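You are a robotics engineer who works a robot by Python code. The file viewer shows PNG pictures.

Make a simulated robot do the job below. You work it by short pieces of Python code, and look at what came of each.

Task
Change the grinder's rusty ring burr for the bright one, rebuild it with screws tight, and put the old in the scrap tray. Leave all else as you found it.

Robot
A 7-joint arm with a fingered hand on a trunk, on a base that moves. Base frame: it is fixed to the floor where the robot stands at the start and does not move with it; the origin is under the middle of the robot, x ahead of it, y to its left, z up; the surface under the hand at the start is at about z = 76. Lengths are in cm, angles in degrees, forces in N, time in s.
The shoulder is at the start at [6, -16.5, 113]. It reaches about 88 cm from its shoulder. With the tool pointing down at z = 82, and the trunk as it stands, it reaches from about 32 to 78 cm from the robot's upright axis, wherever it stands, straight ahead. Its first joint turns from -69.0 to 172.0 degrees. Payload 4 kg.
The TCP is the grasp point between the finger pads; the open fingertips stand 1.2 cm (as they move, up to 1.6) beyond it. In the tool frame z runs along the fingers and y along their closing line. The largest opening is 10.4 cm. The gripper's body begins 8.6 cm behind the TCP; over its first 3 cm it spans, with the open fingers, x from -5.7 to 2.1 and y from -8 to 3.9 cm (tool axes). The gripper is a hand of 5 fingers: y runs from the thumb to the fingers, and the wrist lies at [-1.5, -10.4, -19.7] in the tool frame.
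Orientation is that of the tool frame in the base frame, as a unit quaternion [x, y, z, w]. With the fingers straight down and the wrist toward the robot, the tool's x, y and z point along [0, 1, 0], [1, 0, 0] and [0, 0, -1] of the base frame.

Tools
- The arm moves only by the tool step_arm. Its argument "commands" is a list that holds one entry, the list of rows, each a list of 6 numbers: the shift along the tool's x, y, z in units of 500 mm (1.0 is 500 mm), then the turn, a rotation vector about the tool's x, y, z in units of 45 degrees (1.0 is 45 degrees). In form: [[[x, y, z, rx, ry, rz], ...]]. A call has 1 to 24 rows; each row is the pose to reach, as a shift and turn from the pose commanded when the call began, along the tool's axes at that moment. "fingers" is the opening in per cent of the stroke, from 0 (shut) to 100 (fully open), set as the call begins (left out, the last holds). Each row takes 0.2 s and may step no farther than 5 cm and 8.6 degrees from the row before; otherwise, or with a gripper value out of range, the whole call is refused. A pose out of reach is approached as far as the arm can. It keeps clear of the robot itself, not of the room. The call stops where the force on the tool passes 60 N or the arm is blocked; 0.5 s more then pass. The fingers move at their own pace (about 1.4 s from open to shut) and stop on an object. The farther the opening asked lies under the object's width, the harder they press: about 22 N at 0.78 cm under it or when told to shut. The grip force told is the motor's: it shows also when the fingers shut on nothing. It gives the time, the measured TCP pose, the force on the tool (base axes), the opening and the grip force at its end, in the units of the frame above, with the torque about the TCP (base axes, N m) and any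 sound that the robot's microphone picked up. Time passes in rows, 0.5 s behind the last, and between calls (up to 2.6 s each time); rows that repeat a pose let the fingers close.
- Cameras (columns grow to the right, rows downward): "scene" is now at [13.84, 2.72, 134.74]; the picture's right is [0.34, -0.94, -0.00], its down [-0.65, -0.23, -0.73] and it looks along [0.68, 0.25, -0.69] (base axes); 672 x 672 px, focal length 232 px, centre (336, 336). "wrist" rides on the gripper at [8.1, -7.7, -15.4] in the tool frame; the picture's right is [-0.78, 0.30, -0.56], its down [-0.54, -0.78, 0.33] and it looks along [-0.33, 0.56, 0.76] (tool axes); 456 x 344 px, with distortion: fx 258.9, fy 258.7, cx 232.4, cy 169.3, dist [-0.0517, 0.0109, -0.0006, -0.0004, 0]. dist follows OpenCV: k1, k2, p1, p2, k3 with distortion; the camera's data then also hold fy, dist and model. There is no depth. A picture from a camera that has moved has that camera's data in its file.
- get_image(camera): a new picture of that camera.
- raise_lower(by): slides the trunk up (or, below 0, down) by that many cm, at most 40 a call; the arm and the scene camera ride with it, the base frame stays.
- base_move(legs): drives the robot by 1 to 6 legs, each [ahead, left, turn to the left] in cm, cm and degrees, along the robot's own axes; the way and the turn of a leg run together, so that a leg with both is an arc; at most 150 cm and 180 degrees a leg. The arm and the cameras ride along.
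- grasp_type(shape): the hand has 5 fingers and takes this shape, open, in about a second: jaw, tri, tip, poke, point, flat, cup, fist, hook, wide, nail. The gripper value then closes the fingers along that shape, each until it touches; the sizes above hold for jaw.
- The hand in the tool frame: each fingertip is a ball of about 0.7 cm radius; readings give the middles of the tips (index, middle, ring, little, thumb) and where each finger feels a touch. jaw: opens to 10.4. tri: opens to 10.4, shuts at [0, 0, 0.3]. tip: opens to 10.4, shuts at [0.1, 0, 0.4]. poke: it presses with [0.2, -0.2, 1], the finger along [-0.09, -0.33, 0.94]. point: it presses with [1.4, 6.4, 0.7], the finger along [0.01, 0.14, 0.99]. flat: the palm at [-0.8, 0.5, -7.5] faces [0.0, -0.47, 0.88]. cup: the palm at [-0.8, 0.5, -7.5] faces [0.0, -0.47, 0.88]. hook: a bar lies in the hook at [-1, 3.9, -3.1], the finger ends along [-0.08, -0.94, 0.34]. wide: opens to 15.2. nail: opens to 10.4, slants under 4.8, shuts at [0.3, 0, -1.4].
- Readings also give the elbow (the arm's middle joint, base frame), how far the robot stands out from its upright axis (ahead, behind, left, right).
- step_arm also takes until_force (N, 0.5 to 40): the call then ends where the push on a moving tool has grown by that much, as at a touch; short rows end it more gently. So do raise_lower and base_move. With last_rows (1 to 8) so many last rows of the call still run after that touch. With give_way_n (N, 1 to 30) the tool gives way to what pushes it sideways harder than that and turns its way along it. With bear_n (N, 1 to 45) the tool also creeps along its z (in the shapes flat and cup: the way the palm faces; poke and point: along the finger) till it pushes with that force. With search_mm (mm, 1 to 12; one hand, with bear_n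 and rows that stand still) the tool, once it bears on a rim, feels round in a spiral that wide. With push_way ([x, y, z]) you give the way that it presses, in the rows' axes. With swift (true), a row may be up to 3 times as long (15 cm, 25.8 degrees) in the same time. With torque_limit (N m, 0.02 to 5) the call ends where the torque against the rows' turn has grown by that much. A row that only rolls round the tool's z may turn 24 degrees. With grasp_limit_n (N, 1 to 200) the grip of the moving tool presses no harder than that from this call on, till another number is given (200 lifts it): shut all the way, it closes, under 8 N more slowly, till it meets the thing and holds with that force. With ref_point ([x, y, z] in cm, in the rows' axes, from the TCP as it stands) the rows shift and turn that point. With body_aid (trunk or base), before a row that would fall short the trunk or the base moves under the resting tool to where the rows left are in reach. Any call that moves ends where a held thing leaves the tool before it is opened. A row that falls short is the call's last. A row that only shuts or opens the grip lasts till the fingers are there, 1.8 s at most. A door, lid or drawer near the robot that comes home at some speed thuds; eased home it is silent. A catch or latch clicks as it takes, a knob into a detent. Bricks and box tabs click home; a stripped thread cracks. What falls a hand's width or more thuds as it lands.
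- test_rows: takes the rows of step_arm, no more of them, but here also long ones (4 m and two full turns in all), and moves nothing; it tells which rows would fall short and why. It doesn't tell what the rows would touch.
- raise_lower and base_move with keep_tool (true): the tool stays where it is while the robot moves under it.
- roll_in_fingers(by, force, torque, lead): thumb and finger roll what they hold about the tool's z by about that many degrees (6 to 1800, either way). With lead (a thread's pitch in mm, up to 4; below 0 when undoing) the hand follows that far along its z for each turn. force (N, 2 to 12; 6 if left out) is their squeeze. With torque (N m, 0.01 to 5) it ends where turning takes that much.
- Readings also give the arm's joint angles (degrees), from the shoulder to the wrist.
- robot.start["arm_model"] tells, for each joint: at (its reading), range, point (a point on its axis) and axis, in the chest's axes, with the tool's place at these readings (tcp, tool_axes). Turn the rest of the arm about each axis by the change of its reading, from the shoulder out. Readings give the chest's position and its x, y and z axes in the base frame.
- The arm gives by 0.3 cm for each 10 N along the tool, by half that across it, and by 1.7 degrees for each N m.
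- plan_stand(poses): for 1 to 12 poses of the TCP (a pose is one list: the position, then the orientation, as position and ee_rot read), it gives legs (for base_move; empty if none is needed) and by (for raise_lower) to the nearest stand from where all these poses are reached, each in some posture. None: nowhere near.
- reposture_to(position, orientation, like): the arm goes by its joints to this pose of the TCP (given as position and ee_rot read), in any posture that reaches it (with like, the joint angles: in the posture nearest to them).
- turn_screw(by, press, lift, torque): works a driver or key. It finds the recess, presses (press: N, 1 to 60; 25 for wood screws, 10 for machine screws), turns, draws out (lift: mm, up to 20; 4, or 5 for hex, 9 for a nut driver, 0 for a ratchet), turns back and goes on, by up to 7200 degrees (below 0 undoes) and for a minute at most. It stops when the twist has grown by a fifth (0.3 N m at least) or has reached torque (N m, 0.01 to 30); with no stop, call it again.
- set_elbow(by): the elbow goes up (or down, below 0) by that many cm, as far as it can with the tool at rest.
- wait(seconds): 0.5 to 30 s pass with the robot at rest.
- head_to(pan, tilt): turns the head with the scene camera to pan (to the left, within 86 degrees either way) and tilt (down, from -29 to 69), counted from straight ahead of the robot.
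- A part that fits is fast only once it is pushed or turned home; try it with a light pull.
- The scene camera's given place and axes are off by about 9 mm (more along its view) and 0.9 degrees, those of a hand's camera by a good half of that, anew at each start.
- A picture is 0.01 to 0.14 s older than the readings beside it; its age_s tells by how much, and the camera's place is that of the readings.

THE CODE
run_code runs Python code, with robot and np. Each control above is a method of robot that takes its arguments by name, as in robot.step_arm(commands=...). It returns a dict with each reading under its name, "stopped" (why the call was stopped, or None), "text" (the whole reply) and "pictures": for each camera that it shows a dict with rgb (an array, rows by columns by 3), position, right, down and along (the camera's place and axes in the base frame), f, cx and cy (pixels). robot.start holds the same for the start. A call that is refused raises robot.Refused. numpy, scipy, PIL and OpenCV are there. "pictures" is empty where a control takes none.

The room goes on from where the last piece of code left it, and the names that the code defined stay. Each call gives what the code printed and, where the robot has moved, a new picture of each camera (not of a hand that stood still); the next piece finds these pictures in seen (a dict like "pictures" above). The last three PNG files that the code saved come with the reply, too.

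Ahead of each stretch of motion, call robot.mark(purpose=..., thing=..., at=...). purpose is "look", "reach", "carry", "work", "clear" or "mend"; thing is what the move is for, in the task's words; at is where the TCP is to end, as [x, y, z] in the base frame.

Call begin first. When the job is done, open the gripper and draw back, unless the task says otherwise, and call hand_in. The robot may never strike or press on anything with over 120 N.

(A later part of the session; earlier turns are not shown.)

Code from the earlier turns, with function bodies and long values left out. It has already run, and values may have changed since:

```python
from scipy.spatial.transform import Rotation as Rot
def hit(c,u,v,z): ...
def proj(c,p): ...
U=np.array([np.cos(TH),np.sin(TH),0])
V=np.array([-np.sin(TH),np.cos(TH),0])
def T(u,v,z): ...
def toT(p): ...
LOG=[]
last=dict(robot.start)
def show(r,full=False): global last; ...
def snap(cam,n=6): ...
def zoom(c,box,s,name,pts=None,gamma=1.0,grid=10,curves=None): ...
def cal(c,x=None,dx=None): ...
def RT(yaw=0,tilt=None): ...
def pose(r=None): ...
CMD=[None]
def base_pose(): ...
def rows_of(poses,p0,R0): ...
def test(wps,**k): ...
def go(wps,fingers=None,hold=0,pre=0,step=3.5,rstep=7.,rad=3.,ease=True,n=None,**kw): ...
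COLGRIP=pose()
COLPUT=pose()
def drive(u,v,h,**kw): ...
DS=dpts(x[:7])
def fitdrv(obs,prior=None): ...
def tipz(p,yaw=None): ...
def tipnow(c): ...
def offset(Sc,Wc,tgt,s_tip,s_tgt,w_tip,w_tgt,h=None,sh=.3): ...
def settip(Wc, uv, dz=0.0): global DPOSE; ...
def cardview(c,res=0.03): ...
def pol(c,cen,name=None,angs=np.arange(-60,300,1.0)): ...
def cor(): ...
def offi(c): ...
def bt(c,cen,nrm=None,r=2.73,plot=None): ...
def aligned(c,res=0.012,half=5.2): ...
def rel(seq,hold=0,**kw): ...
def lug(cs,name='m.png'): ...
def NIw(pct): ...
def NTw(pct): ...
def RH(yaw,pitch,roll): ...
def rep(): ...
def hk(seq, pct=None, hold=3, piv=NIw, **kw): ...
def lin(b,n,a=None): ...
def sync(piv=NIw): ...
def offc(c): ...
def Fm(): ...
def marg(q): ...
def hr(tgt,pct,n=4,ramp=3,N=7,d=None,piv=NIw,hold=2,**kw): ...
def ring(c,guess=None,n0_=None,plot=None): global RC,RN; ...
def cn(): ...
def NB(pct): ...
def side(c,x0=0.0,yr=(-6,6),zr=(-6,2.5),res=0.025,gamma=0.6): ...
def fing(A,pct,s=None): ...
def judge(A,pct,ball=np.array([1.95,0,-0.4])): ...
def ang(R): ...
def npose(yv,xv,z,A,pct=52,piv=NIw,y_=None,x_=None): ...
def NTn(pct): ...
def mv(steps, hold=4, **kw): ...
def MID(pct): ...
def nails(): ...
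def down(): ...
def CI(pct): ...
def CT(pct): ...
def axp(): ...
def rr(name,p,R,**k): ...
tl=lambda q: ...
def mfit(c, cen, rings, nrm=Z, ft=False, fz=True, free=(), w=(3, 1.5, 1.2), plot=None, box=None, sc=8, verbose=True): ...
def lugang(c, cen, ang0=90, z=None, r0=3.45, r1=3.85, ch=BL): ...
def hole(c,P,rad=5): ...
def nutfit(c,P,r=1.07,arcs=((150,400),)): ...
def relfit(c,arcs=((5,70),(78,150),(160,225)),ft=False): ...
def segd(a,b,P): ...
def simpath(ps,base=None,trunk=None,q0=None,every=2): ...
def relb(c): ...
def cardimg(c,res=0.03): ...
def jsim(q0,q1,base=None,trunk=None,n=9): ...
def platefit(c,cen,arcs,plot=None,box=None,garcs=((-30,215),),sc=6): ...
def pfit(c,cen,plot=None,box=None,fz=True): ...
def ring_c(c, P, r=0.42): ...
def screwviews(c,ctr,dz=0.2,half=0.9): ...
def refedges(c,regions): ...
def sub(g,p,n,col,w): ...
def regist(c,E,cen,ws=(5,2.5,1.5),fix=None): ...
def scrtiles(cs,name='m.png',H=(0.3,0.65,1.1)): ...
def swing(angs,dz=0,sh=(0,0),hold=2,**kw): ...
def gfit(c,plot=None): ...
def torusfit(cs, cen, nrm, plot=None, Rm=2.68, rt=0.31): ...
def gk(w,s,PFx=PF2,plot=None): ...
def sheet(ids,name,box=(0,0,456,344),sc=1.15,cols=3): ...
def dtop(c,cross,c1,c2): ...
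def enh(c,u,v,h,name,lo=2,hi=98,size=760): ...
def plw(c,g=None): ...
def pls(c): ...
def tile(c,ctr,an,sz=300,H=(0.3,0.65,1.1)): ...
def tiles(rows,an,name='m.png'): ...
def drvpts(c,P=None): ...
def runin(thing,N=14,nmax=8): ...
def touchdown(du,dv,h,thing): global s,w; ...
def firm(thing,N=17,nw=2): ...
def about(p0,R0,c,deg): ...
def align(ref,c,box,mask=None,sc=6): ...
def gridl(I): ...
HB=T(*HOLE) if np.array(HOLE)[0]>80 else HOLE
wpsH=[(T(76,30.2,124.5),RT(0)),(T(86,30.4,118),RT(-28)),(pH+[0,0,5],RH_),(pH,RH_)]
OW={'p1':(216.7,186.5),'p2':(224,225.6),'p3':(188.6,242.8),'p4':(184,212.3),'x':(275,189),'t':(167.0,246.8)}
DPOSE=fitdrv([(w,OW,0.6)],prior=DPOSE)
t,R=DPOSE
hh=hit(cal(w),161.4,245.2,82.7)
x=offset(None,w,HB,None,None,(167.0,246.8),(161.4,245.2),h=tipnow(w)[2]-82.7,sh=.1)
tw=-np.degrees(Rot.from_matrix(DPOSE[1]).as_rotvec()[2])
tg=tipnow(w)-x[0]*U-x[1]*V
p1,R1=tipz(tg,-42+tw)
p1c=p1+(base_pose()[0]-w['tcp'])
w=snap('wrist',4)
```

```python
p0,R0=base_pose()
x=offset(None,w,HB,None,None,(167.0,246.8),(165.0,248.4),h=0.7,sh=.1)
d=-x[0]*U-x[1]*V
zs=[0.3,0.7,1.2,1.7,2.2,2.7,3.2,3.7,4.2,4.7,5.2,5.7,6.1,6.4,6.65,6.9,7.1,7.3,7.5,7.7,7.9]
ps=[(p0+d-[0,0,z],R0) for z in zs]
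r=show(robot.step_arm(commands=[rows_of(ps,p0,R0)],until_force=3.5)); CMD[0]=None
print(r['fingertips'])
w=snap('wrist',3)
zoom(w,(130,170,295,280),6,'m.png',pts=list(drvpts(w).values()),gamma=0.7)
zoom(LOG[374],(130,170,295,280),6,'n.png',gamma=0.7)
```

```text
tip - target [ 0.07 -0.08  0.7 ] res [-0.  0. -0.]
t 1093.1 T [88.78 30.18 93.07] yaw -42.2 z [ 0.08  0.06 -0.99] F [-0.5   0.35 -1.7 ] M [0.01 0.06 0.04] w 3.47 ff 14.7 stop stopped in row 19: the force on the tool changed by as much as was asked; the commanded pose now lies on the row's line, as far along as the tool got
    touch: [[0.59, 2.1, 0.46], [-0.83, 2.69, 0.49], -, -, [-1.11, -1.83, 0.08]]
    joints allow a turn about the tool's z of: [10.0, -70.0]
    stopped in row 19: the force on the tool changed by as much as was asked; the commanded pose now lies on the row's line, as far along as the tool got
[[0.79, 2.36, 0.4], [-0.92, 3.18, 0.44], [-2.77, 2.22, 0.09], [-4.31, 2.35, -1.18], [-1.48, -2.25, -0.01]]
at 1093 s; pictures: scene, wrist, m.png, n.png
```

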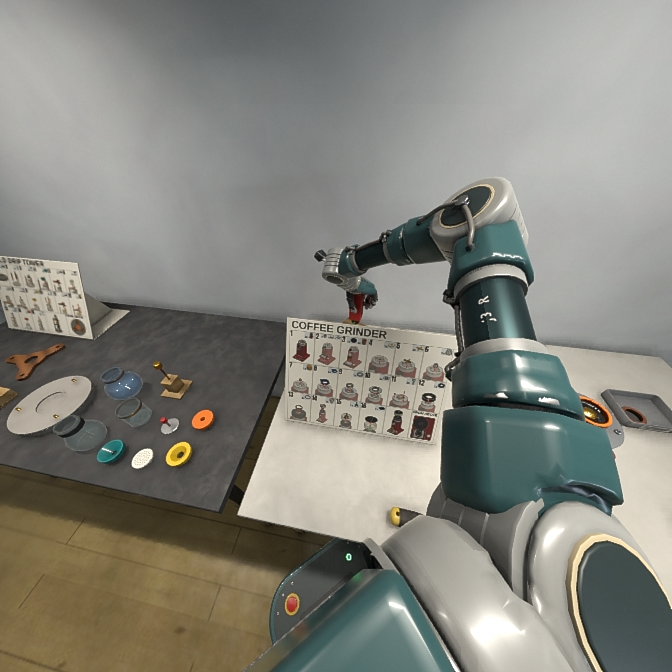

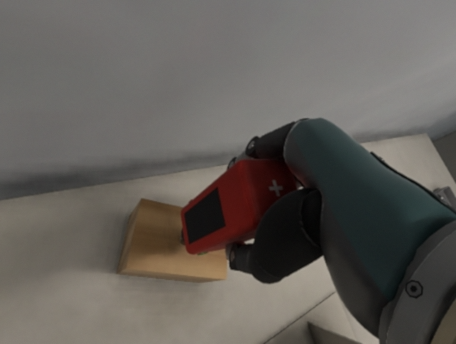

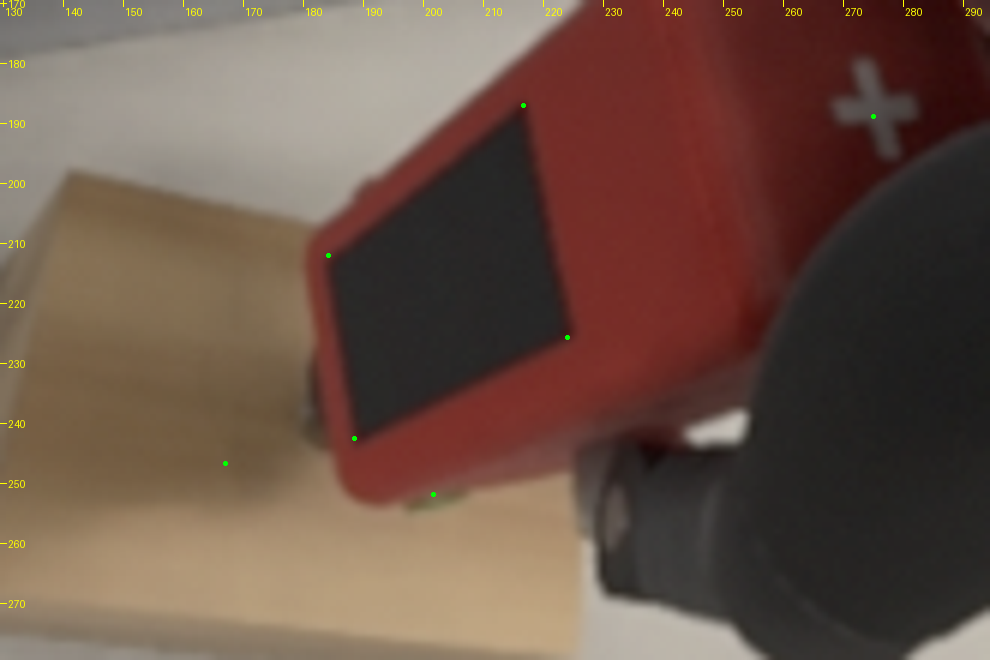

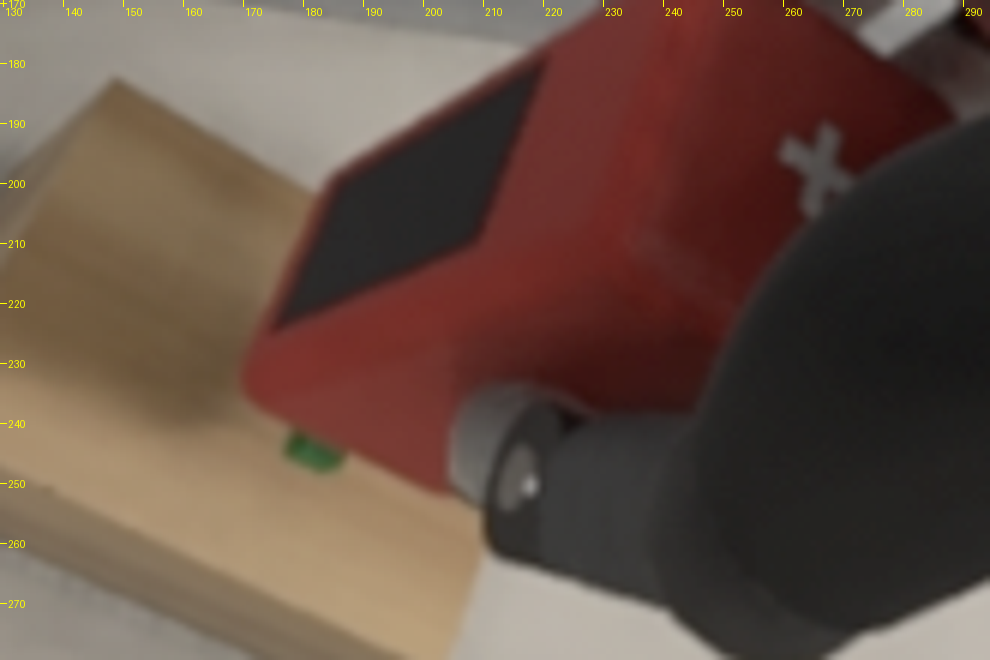

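```python
p0,R0=pose()
robot.mark(purpose='clear',thing='electric driver',at=[float(a) for a in p0+[0,0,9]])
r=show(robot.step_arm(commands=[[[0,0,0,0,0,0]]*3],fingers=82)); CMD[0]=None; print(r['fingertips'])
w=snap('wrist',3)
zoom(w,(130,150,315,290),6,'m.png',gamma=0.7)
```

```text
t 1095.1 T [88.76 30.15 93.07] yaw -42.2 z [ 0.08  0.06 -0.99] F [-0.37  0.62  0.  ] M [0.04 0.03 0.02] w 8.6 ff 0.0 stop None
    mean force: [-0.07, -0.05, -0.1]
    joints allow a turn about the tool's z of: [10.0, -70.0]
[[0.7, 4.88, 0.41], [-1.14, 5.07, 0.38], [-2.78, 5.04, -0.03], [-4.3, 5.0, -1.53], [0.0, -5.06, 0.29]]
at 1095 s; pictures: scene, wrist, m.png
```

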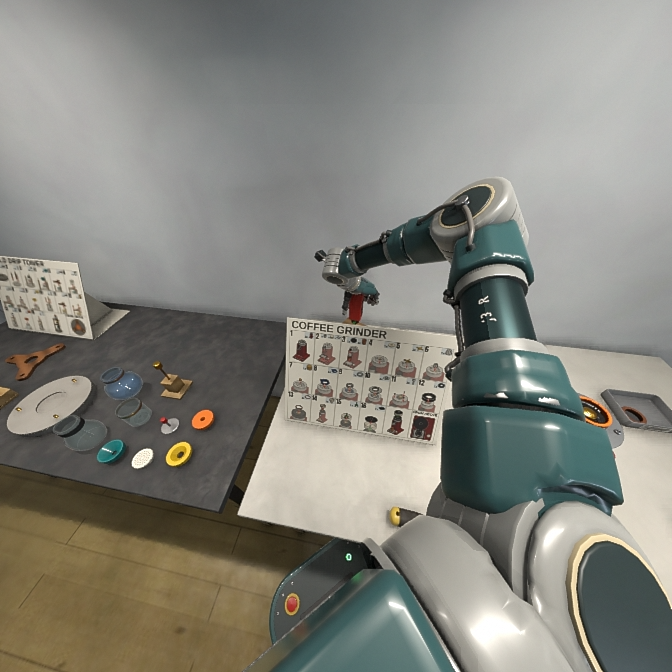

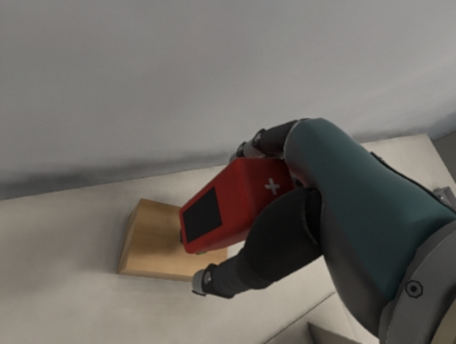

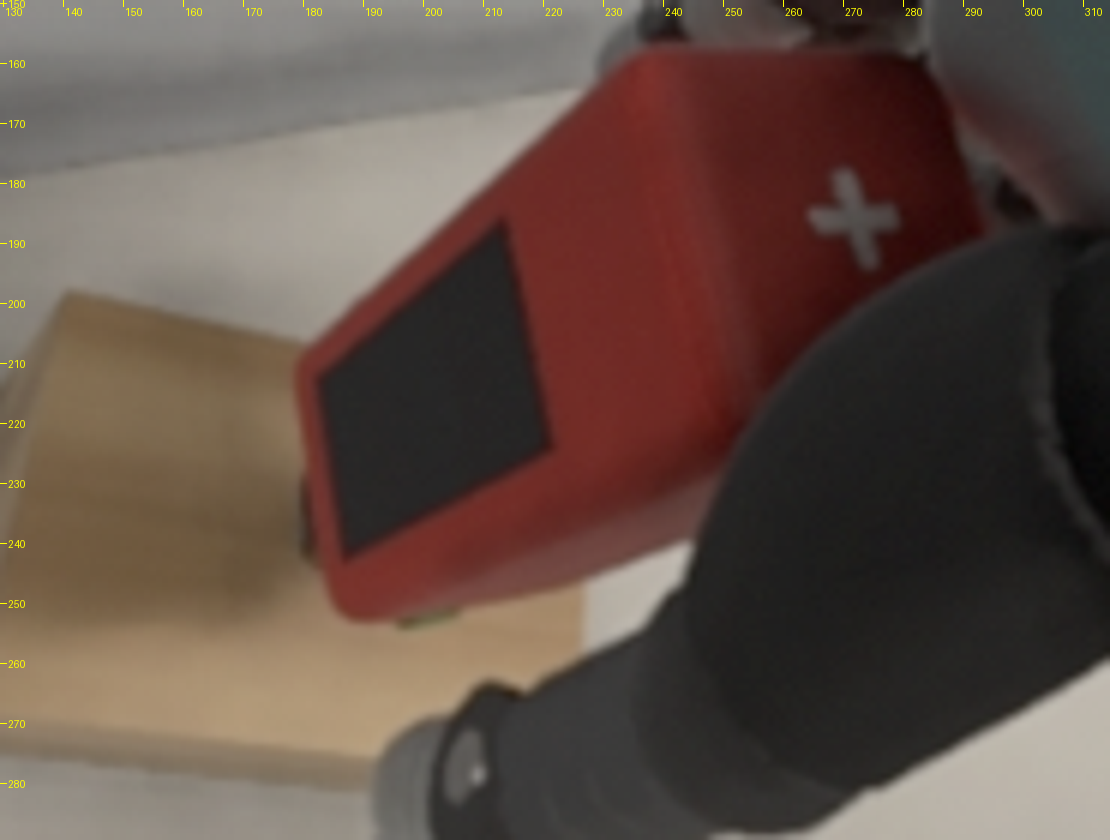

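```python
OW={'p1':(213.6,185.6),'p2':(221.6,224.3),'p3':(187,242.8),'p4':(181.8,212.6),'x':(271.7,186)}
D2=fitdrv([(w,OW,0.6)],prior=DPOSE)
Rw=w['R']@D2[1]; print('driver yaw',np.degrees(np.arctan2(Rw[1,1],Rw[0,1]))-25.3,'axis',toT(Rw[:,2]),'top',toT(w['tcp']+w['R']@D2[0]))
sheet([32,372],'m.png',(100,170,260,300),5,2)
for i in (32,):
    c=LOG[i]; cv_=[]
    for yaw,in ((-26,),):
        Rd=RT(yaw); top=T(88.55,30.1,98.5)
        pts=[proj(cal(c),top+Rd@np.array(DS[n])) for n in ('p1','p2','p3','p4','x')]
    zoom(c,(120,170,260,290),7,'n.png',pts=pts,gamma=0.6)
```

```text
driver top [ 0.61  0.36 -5.41] rot [  3.64  -5.5  -32.68] tip [-1.78 -0.38 16.53] rms 0.23
driver yaw -9.404408359931603 axis [-0.02  0.   -1.  ] top [88.99 30.03 98.52]
at 1095 s; pictures: m.png, n.png
```

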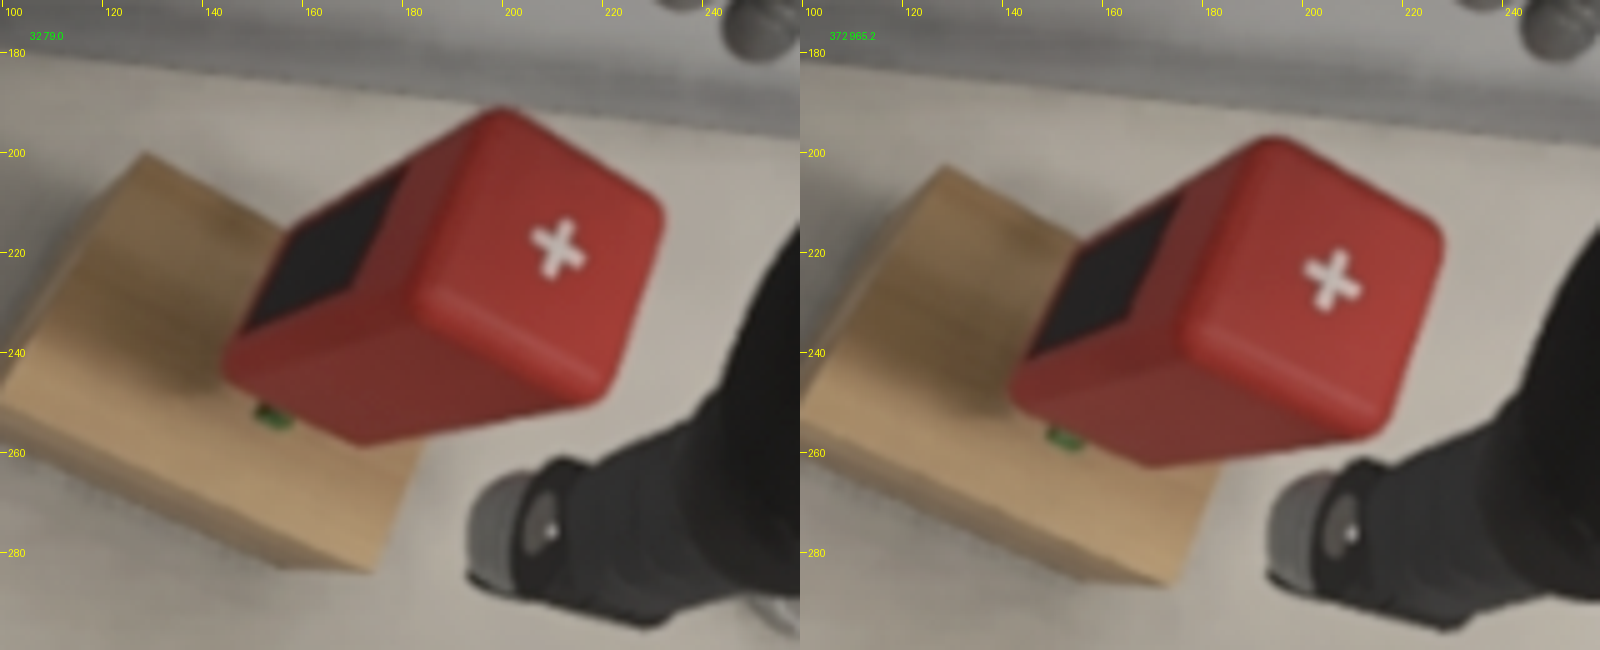

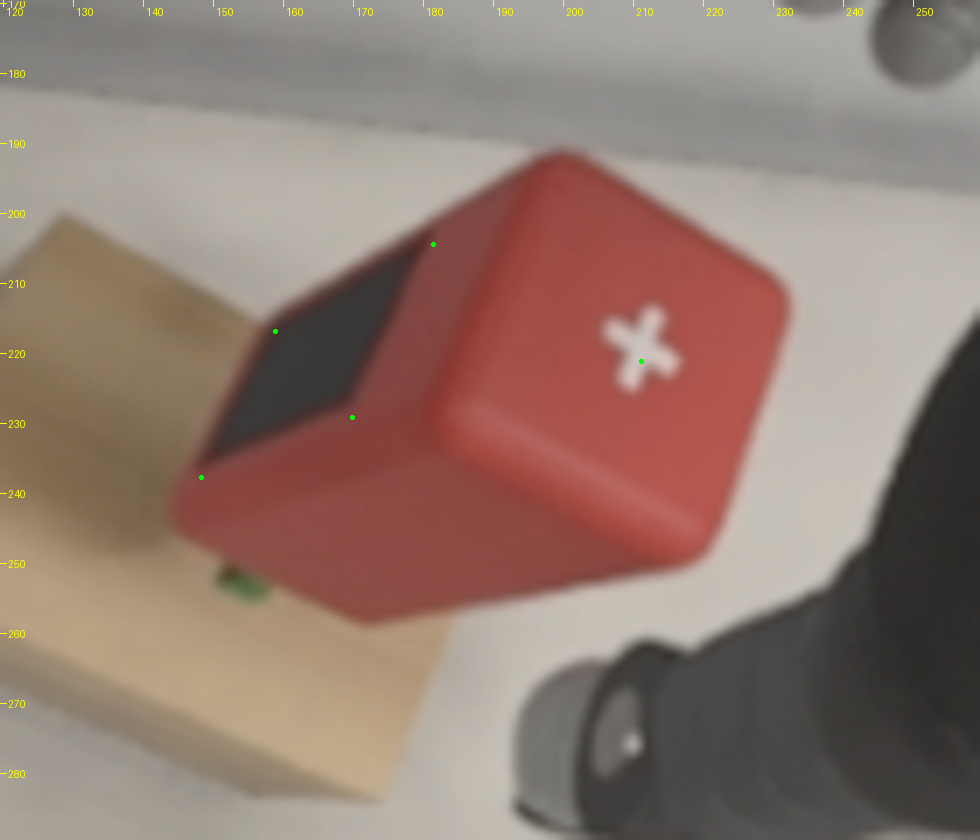

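```python
p0,R0=pose()
pe=T(63.3,35.7,112.5)
robot.mark(purpose='clear',thing='electric driver',at=[float(a) for a in pe])
wps=[(p0+[0,0,9],R0),(T(84,31,110),RT(-28)),(T(76,32.5,113),RT(0)),(pe,RT(39))]
test(wps)
go(wps,rad=2.0)
print(last['joint angles'])
s=snap('scene',3); zoom(s,(320,280,400,340),10,'m.png')
for i in range(0,29): c=LOG[i]; print(i,c['cam'],c['rd']['clock'],toT(c['tcp']),ang(c['R']),c['rd']['shape'],c['rd']['gripper_width'],c['rd']['finger_force'],c['rd']['chest position'][2],c['rd']['joint angles'])
```

```text
17 every row is in reach
fingertips at the last pose, as now bent (base frame): [[43.4, 64.1, 112.1], [45.0, 63.4, 112.1], [46.6, 62.7, 112.5], [47.9, 62.0, 114.0], [39.7, 54.8, 112.2]]
t 1098.8 T [ 63.29  35.76 112.69] yaw 39.2 z [ 0. -0. -1.] F [0.09 0.18 0.9 ] M [-0.    0.01  0.01] w 8.6 ff 0.0 stop None
    joints allow a turn about the tool's z of: [130.0, -210.0]
[-22.9, 115.4, 39.7, 126.2, 86.5, -64.8, 57.0]
0 scene 3.3 [ 52.78 -22.05 125.68] [-0.23  0.12 -0.19] jaw 10.38 0.0 121.06 [-9.7, 131.9, 34.4, 112.6, 110.0, -62.3, 45.7]
1 wrist 3.3 [ 52.78 -22.05 125.68] [-0.23  0.12 -0.19] jaw 10.38 0.0 121.06 [-9.7, 131.9, 34.4, 112.6, 110.0, -62.3, 45.7]
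2 scene 6.7 [ 53.15 -14.45 117.58] [-0.14  0.06 -0.1 ] wide 15.21 0.1 121.06 [-23.7, 136.7, 42.6, 122.0, 95.7, -57.3, 68.1]
3 wrist 6.7 [ 53.15 -14.45 117.58] [-0.14  0.06 -0.1 ] wide 15.21 0.1 121.06 [-23.7, 136.7, 42.6, 122.0, 95.7, -57.3, 68.1]
4 scene 8.8 [ 52.91 -14.6  115.7 ] [-0.14  0.16 -0.04] tri 4.95 1.0 121.06 [-24.7, 136.5, 41.1, 123.9, 92.4, -55.6, 70.8]
5 wrist 8.8 [ 52.91 -14.6  115.7 ] [-0.14  0.16 -0.04] tri 4.95 1.0 121.06 [-24.7, 136.5, 41.1, 123.9, 92.4, -55.6, 70.8]
6 scene 12.3 [ 53.19 -14.89 116.08] [ 0.37 -0.22  0.13] tri 1.11 18.5 121.1 [-24.2, 136.2, 40.8, 123.4, 92.8, -55.5, 69.3]
7 wrist 12.3 [ 53.19 -14.89 116.08] [ 0.37 -0.22  0.13] tri 1.11 18.5 121.1 [-24.2, 136.2, 40.8, 123.4, 92.8, -55.5, 69.3]
8 scene 30.0 [ 53.34 -14.29 117.03] [-0.14  0.34 -0.33] wide 15.11 0.0 110.09 [-20.8, 137.8, 52.6, 109.1, 108.7, -69.7, 55.9]
9 wrist 30.0 [ 53.34 -14.29 117.03] [-0.14  0.34 -0.33] wide 15.11 0.0 110.09 [-20.8, 137.8, 52.6, 109.1, 108.7, -69.7, 55.9]
10 scene 33.3 [ 53.29 -14.22 111.19] [-0.14 -0.39 -0.25] wide 11.36 14.2 109.95 [-22.9, 136.2, 48.2, 117.1, 101.2, -63.2, 62.8]
11 wrist 33.3 [ 53.29 -14.22 111.19] [-0.14 -0.39 -0.25] wide 11.36 14.2 109.95 [-22.9, 136.2, 48.2, 117.1, 101.2, -63.2, 62.8]
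12 scene 35.2 [ 53.45 -14.27 114.58] [-0.14 -0.39 -0.25] wide 11.25 18.5 110.12 [-21.1, 137.1, 50.0, 112.8, 105.7, -66.3, 58.6]
13 wrist 35.2 [ 53.45 -14.27 114.58] [-0.14 -0.39 -0.25] wide 11.25 18.5 110.12 [-21.1, 137.1, 50.0, 112.8, 105.7, -66.3, 58.6]
14 scene 41.1 [ 54.17 -66.11  88.88] [-0.14 -0.79  0.18] wide 11.12 18.3 109.96 [-38.7, 97.5, 25.9, 60.8, 122.2, -48.4, -35.4]
15 wrist 41.1 [ 54.17 -66.11  88.88] [-0.14 -0.79  0.18] wide 11.12 18.3 109.96 [-38.7, 97.5, 25.9, 60.8, 122.2, -48.4, -35.4]
16 wrist 43.2 [ 54.09 -66.12  86.93] [-0.23 -0.69  0.24] wide 11.12 18.1 109.96 [-42.1, 97.9, 25.8, 60.5, 125.2, -45.8, -37.2]
17 scene 43.2 [ 54.09 -66.12  86.93] [-0.23 -0.69  0.24] wide 11.12 18.1 109.96 [-42.1, 97.9, 25.8, 60.5, 125.2, -45.8, -37.2]
18 wrist 45.0 [ 54.09 -66.13  86.94] [-0.13 -0.85  0.27] wide 14.52 0.1 109.96 [-42.1, 97.8, 25.8, 60.6, 125.1, -45.8, -37.2]
19 scene 49.7 [ 53.14 -14.32 105.77] [ 0.28 -0.   -0.  ] wide 14.53 0.1 109.98 [-25.6, 136.1, 43.7, 122.8, 93.4, -57.7, 69.5]
20 wrist 49.7 [ 53.14 -14.32 105.77] [ 0.28 -0.   -0.  ] wide 14.53 0.1 109.98 [-25.6, 136.1, 43.7, 122.8, 93.4, -57.7, 69.5]
21 wrist 53.3 [ 53.16 -14.34 100.68] [0.28 0.26 0.03] wide 11.54 16.2 109.88 [-30.0, 136.7, 40.2, 126.2, 84.2, -53.3, 77.0]
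22 scene 55.5 [ 53.13 -14.15 104.54] [0.12 0.04 0.16] wide 11.34 19.7 109.93 [-26.0, 136.6, 42.3, 123.8, 91.6, -56.1, 71.3]
23 wrist 55.5 [ 53.13 -14.15 104.54] [0.12 0.04 0.16] wide 11.34 19.7 109.93 [-26.0, 136.6, 42.3, 123.8, 91.6, -56.1, 71.3]
24 scene 61.9 [ 41.94 -50.9   77.82] [-0.23  0.03 -0.25] wide 11.24 19.7 110.17 [-23.4, 43.1, 44.0, 108.5, 61.1, -75.1, -15.8]
25 wrist 61.9 [ 41.94 -50.9   77.82] [-0.23  0.03 -0.25] wide 11.24 19.7 110.17 [-23.4, 43.1, 44.0, 108.5, 61.1, -75.1, -15.8]
26 wrist 63.7 [ 41.93 -50.89  77.78] [-0.23 -0.19 -0.12] wide 14.58 0.1 110.18 [-23.5, 43.0, 44.1, 108.5, 61.1, -75.0, -16.0]
27 scene 67.4 [ 59.7  -19.75 103.86] [0.02 0.1  0.06] wide 14.58 0.1 109.98 [-32.1, 133.4, 39.9, 111.4, 91.8, -53.0, 57.6]
28 wrist 67.4 [ 59.7  -19.75 103.86] [0.02 0.1  0.06] wide 14.58 0.1 109.98 [-32.1, 133.4, 39.9, 111.4, 91.8, -53.0, 57.6]
at 1099 s; pictures: scene, wrist, m.png
```

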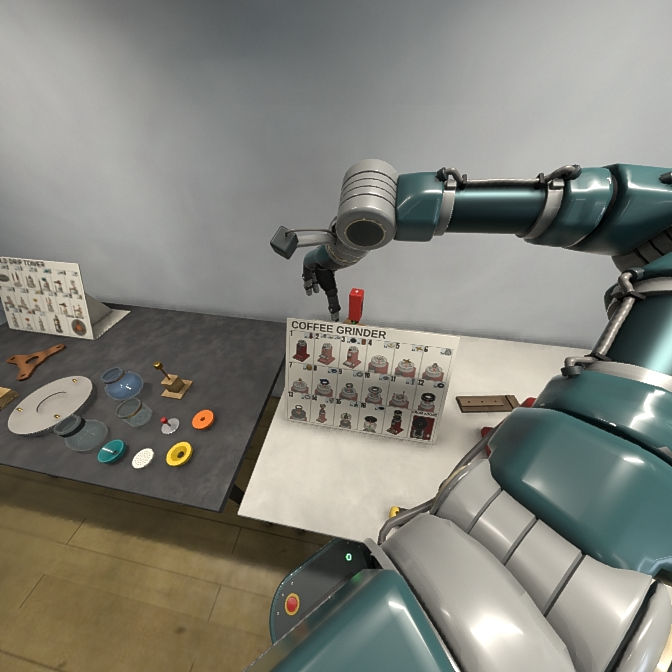

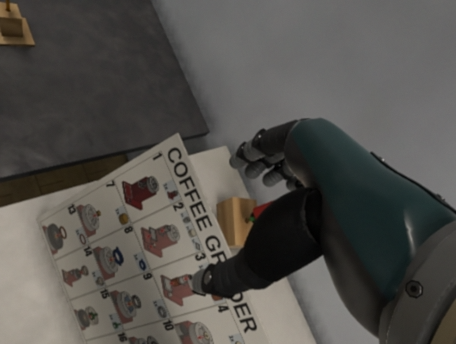

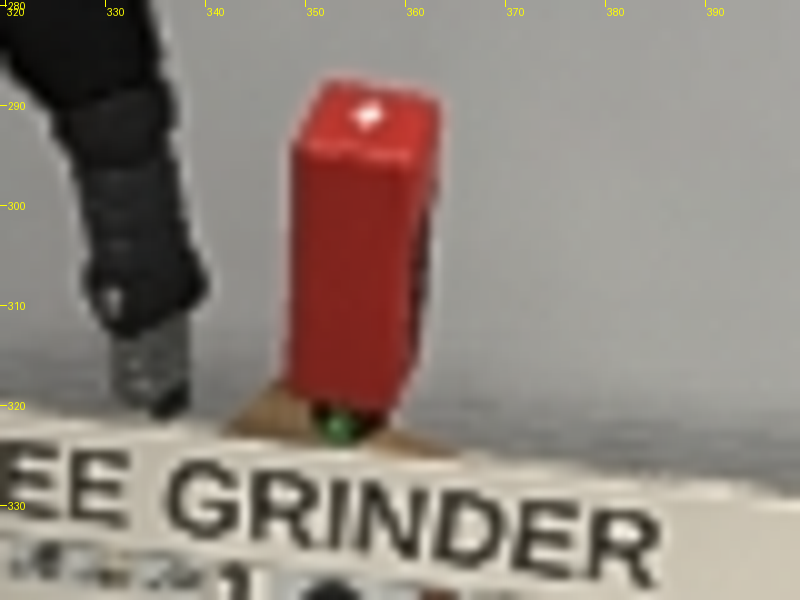

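```python
robot.mark(purpose='reach',thing='collar',at=[float(a) for a in T(41.93,-50.89,77.8)])
drive(5.5,-1.2,0)
show(robot.head_to(pan=-25,tilt=45))
w=snap('wrist',8); s=snap('scene',6)
gk(w,s,plot='m.png')
```

```text
t 1101.5 T [ 52.32 -24.29 112.56] yaw 0.0 z [ 0.  0. -1.] F [-0.04 -0.09  0.3 ] M [ 0.02  0.   -0.01] w 8.6 ff 0.0 stop None
base [ 5.6  -1.82] 0.5
t 1102.5 T [ 52.34 -24.27 112.55] yaw 0.0 z [-0.  0. -1.] F [-0.52 -0.64 -1.  ] M [ 0.01 -0.    0.01] w 8.6 ff 0.0 stop None
gasket [ 53.19 -14.78 101.57] normal tilt [-1.6 -0.3] tube 0.27 res 0.021
gasket [ 52.45 -14.63 102.01] normal tilt [-0.1  0.7] tube 0.24 res 0.055
  wrist [0.21 0.05 1.76] ray [ 0.33  0.05 -1.  ]  scene [-0.18  0.08  1.76] ray [ 0.87 -0.19 -1.  ]
at 1103 s; pictures: scene, wrist, m.png
```

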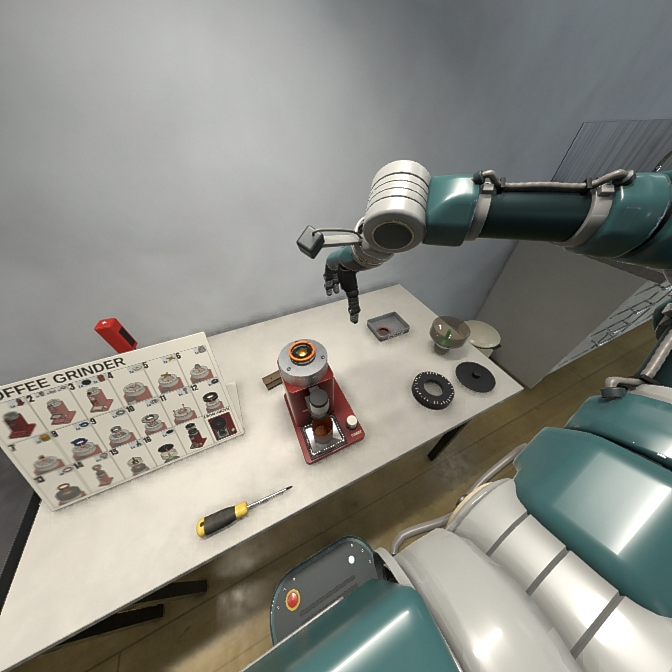

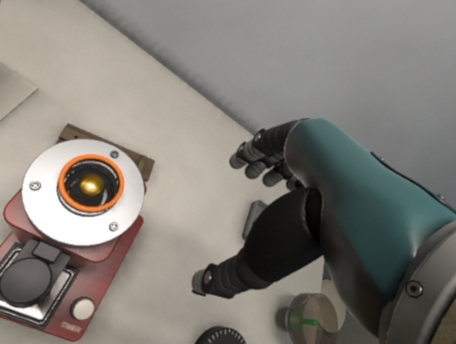

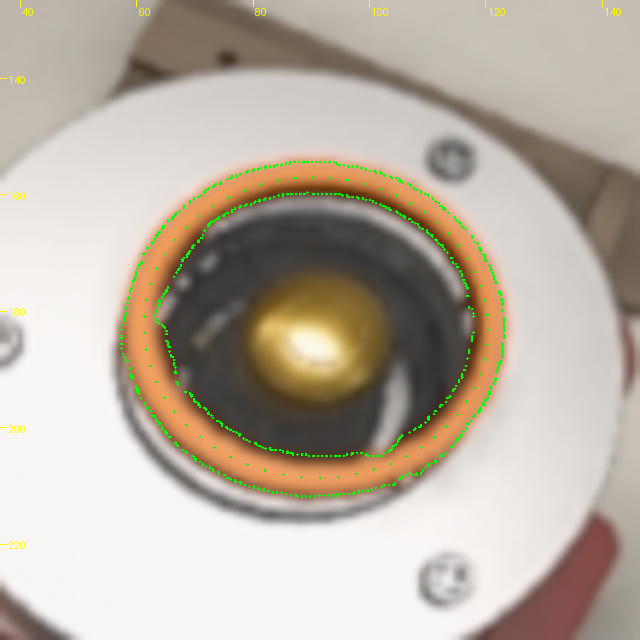

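```python
sheet([20,21,23,25,26,28],'m.png',(60,90,360,344),2.1,3)
sheet([19,22,24,27],'n.png',(250,300,400,440),5,2)
zoom(LOG[20],(110,150,290,330),6,'o.png',gamma=0.55)
```

```text
at 1103 s; pictures: m.png, n.png, o.png
```

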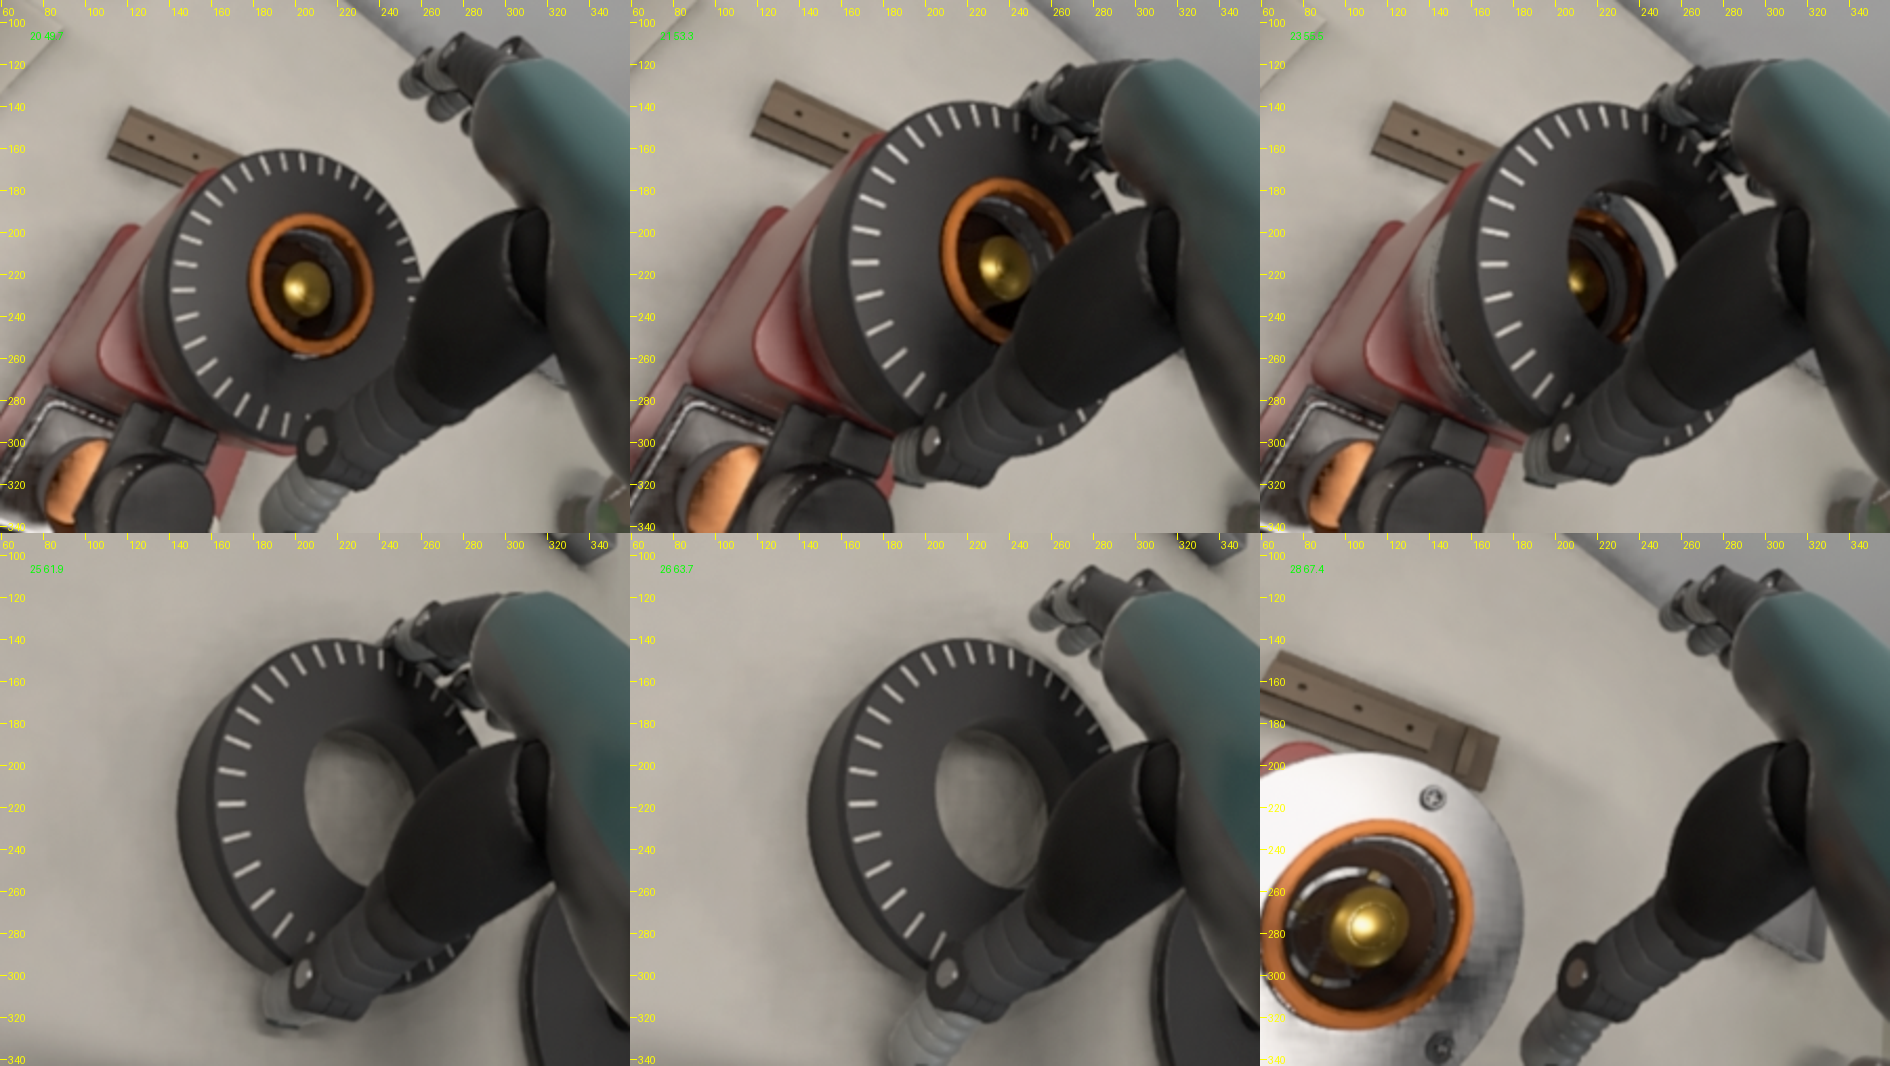

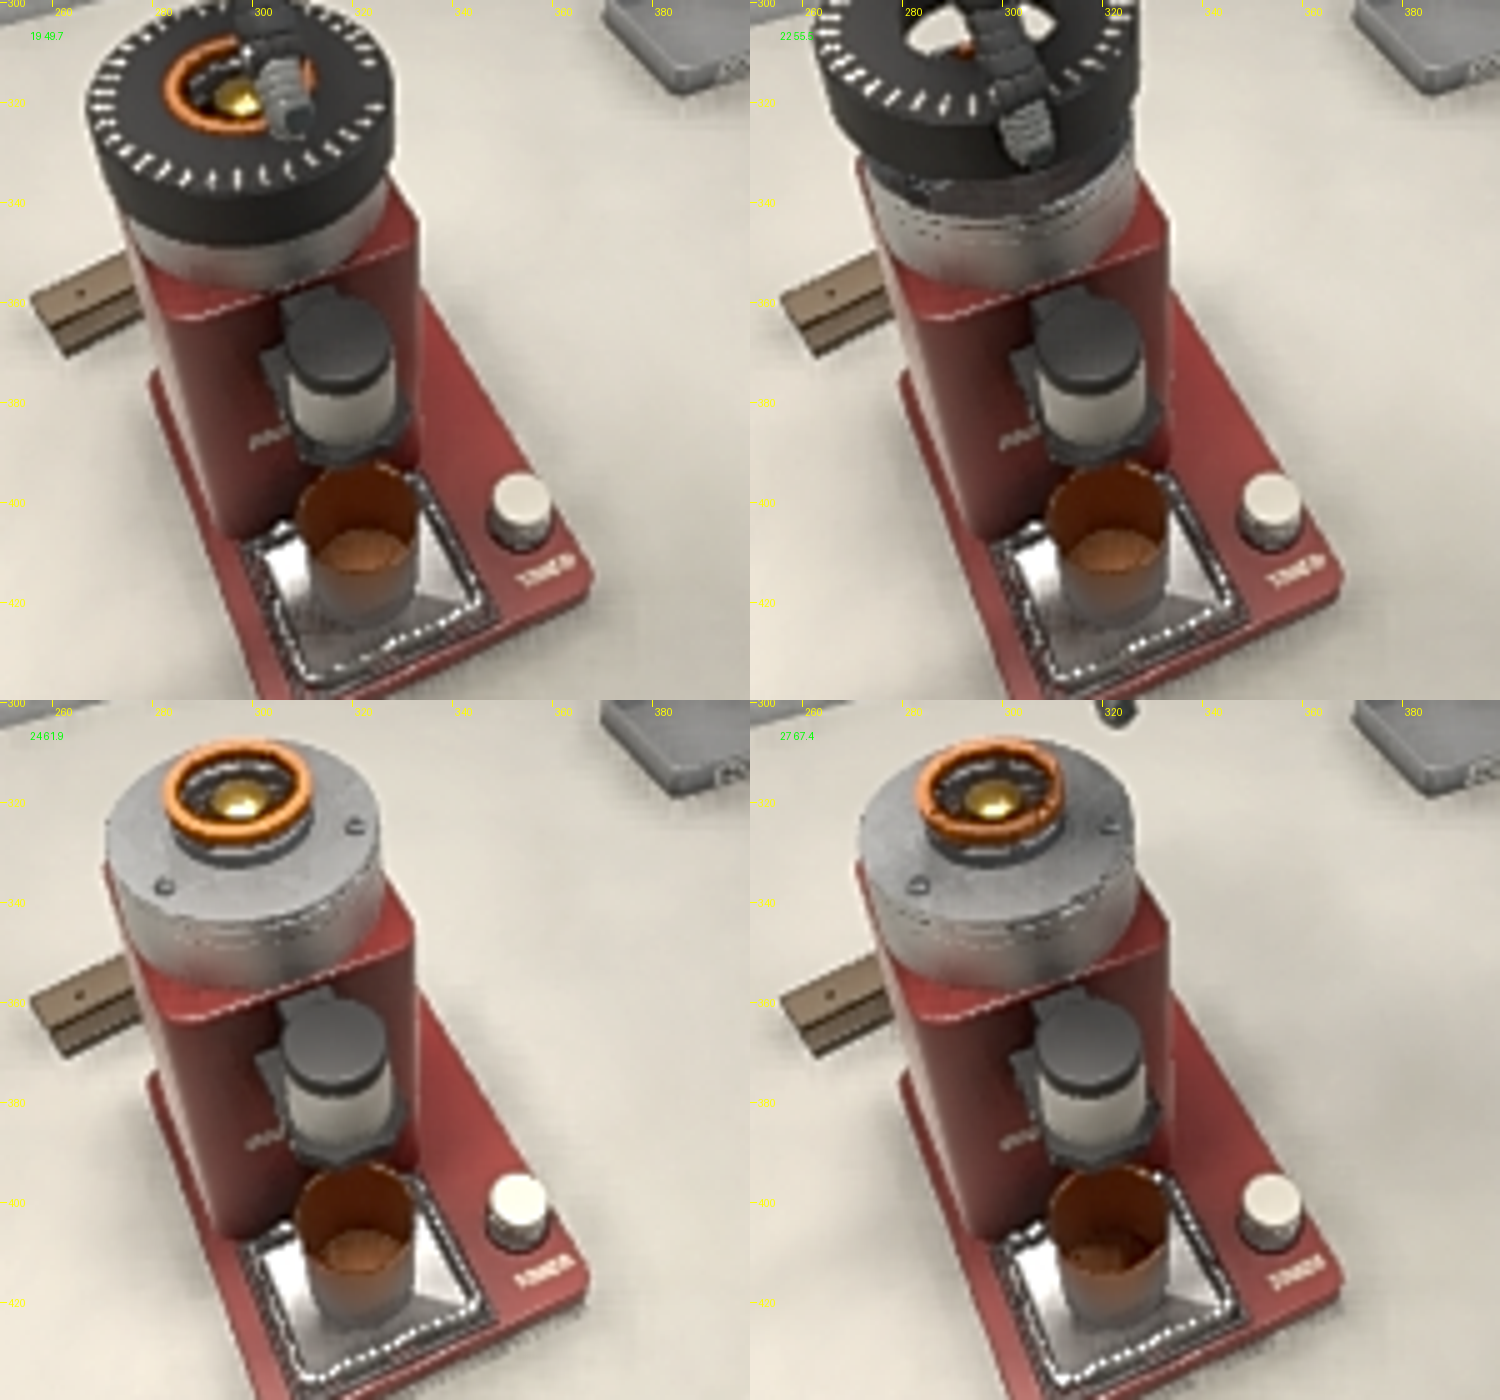

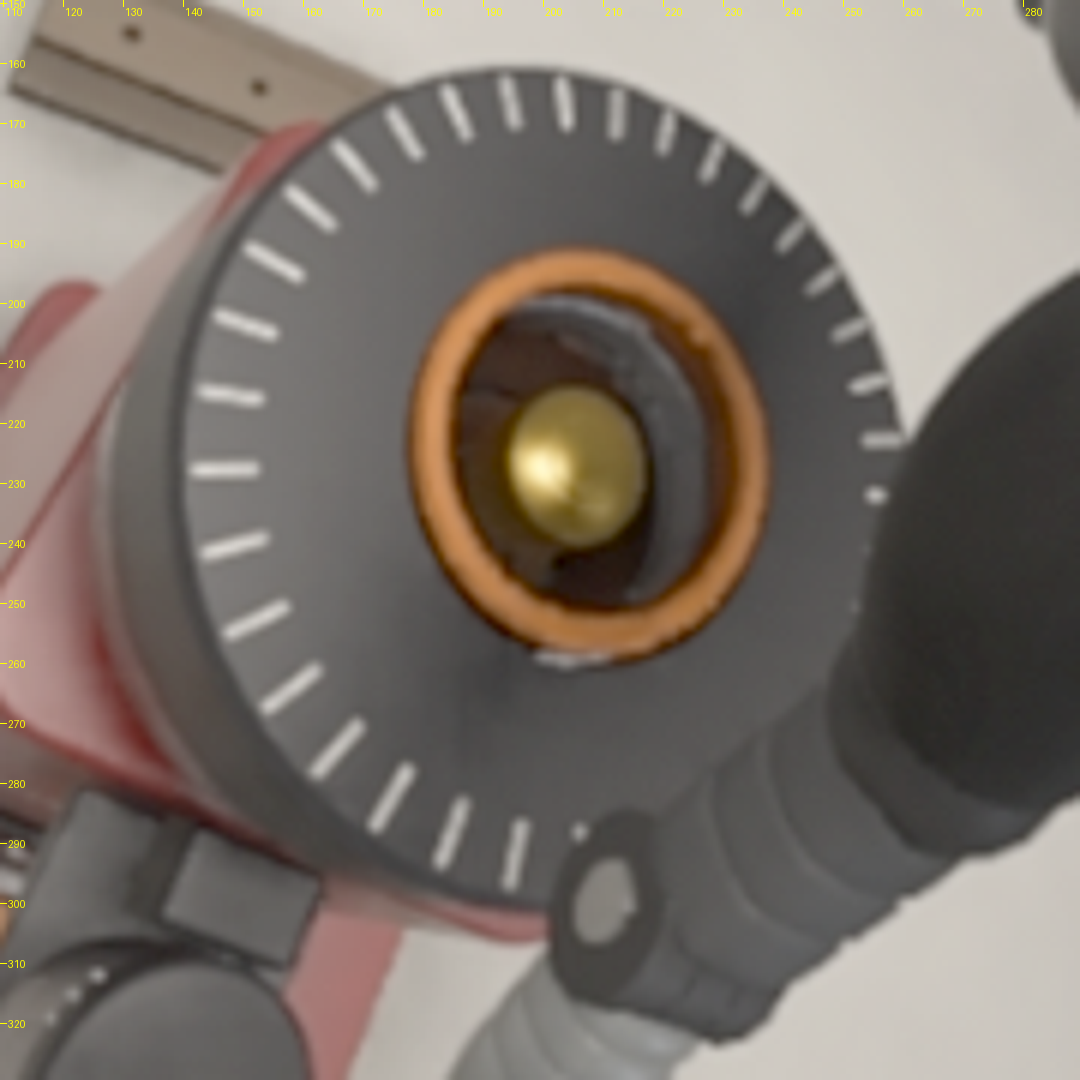

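```python
robot.mark(purpose='reach',thing='collar',at=[float(a) for a in T(41.93,-50.89,77.8)])
show(robot.raise_lower(by=float(110-last['chest position'][2]))); CMD[0]=None
show(robot.grasp_type(shape='wide')); CMD[0]=None
print(COLPUT, COLGRIP)
wps=[(T(46,-40,99),RT(0)),(T(41.93,-50.89,89),RT(0)),(T(41.93,-50.89,82.5),RT(0))]
test(wps)
go(wps,fingers=96)
print(last['joint angles'])
w=snap('wrist',6); s=snap('scene',4)
```

```text
t 1104.2 T [ 52.35 -24.28 103.56] yaw 0.0 z [ 0. -0. -1.] F [-0.38  0.84  0.1 ] M [-0.03 -0.02  0.01] w 8.6 ff 0.1 stop None
t 1105.2 T [ 52.31 -24.31 103.53] yaw 0.0 z [-0.  0. -1.] F [ 0.77 -0.48 -0.1 ] M [ 0.04 -0.03 -0.02] w 14.95 ff 0.1 stop None
(array([ 59.67, -28.09,  77.82]), array([[-0.42,  0.91, -0.  ],
       [ 0.91,  0.42,  0.  ],
       [ 0.  , -0.  , -1.  ]])) (array([ 54.19,   9.75, 100.68]), array([[-0.43,  0.9 , -0.  ],
       [ 0.9 ,  0.43, -0.  ],
       [-0.  , -0.  , -1.  ]]))
14 every row is in reach
fingertips at the last pose, as now bent (base frame): [[66.8, -24.1, 83.8], [67.6, -25.6, 83.7], [68.2, -27.2, 84.0], [68.4, -29.0, 85.9], [52.3, -31.6, 83.9]]
t 1108.9 T [ 42.08 -50.88  82.46] yaw 0.0 z [ 0.  0. -1.] F [-0.88 -0.69 -0.5 ] M [ 0.03 -0.04 -0.05] w 14.77 ff 0.1 stop None
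    joints allow a turn about the tool's z of: [80.0, -180.0]
[-24.3, 45.3, 49.5, 113.3, 63.6, -81.1, -12.0]
at 1109 s; pictures: scene, wrist
```

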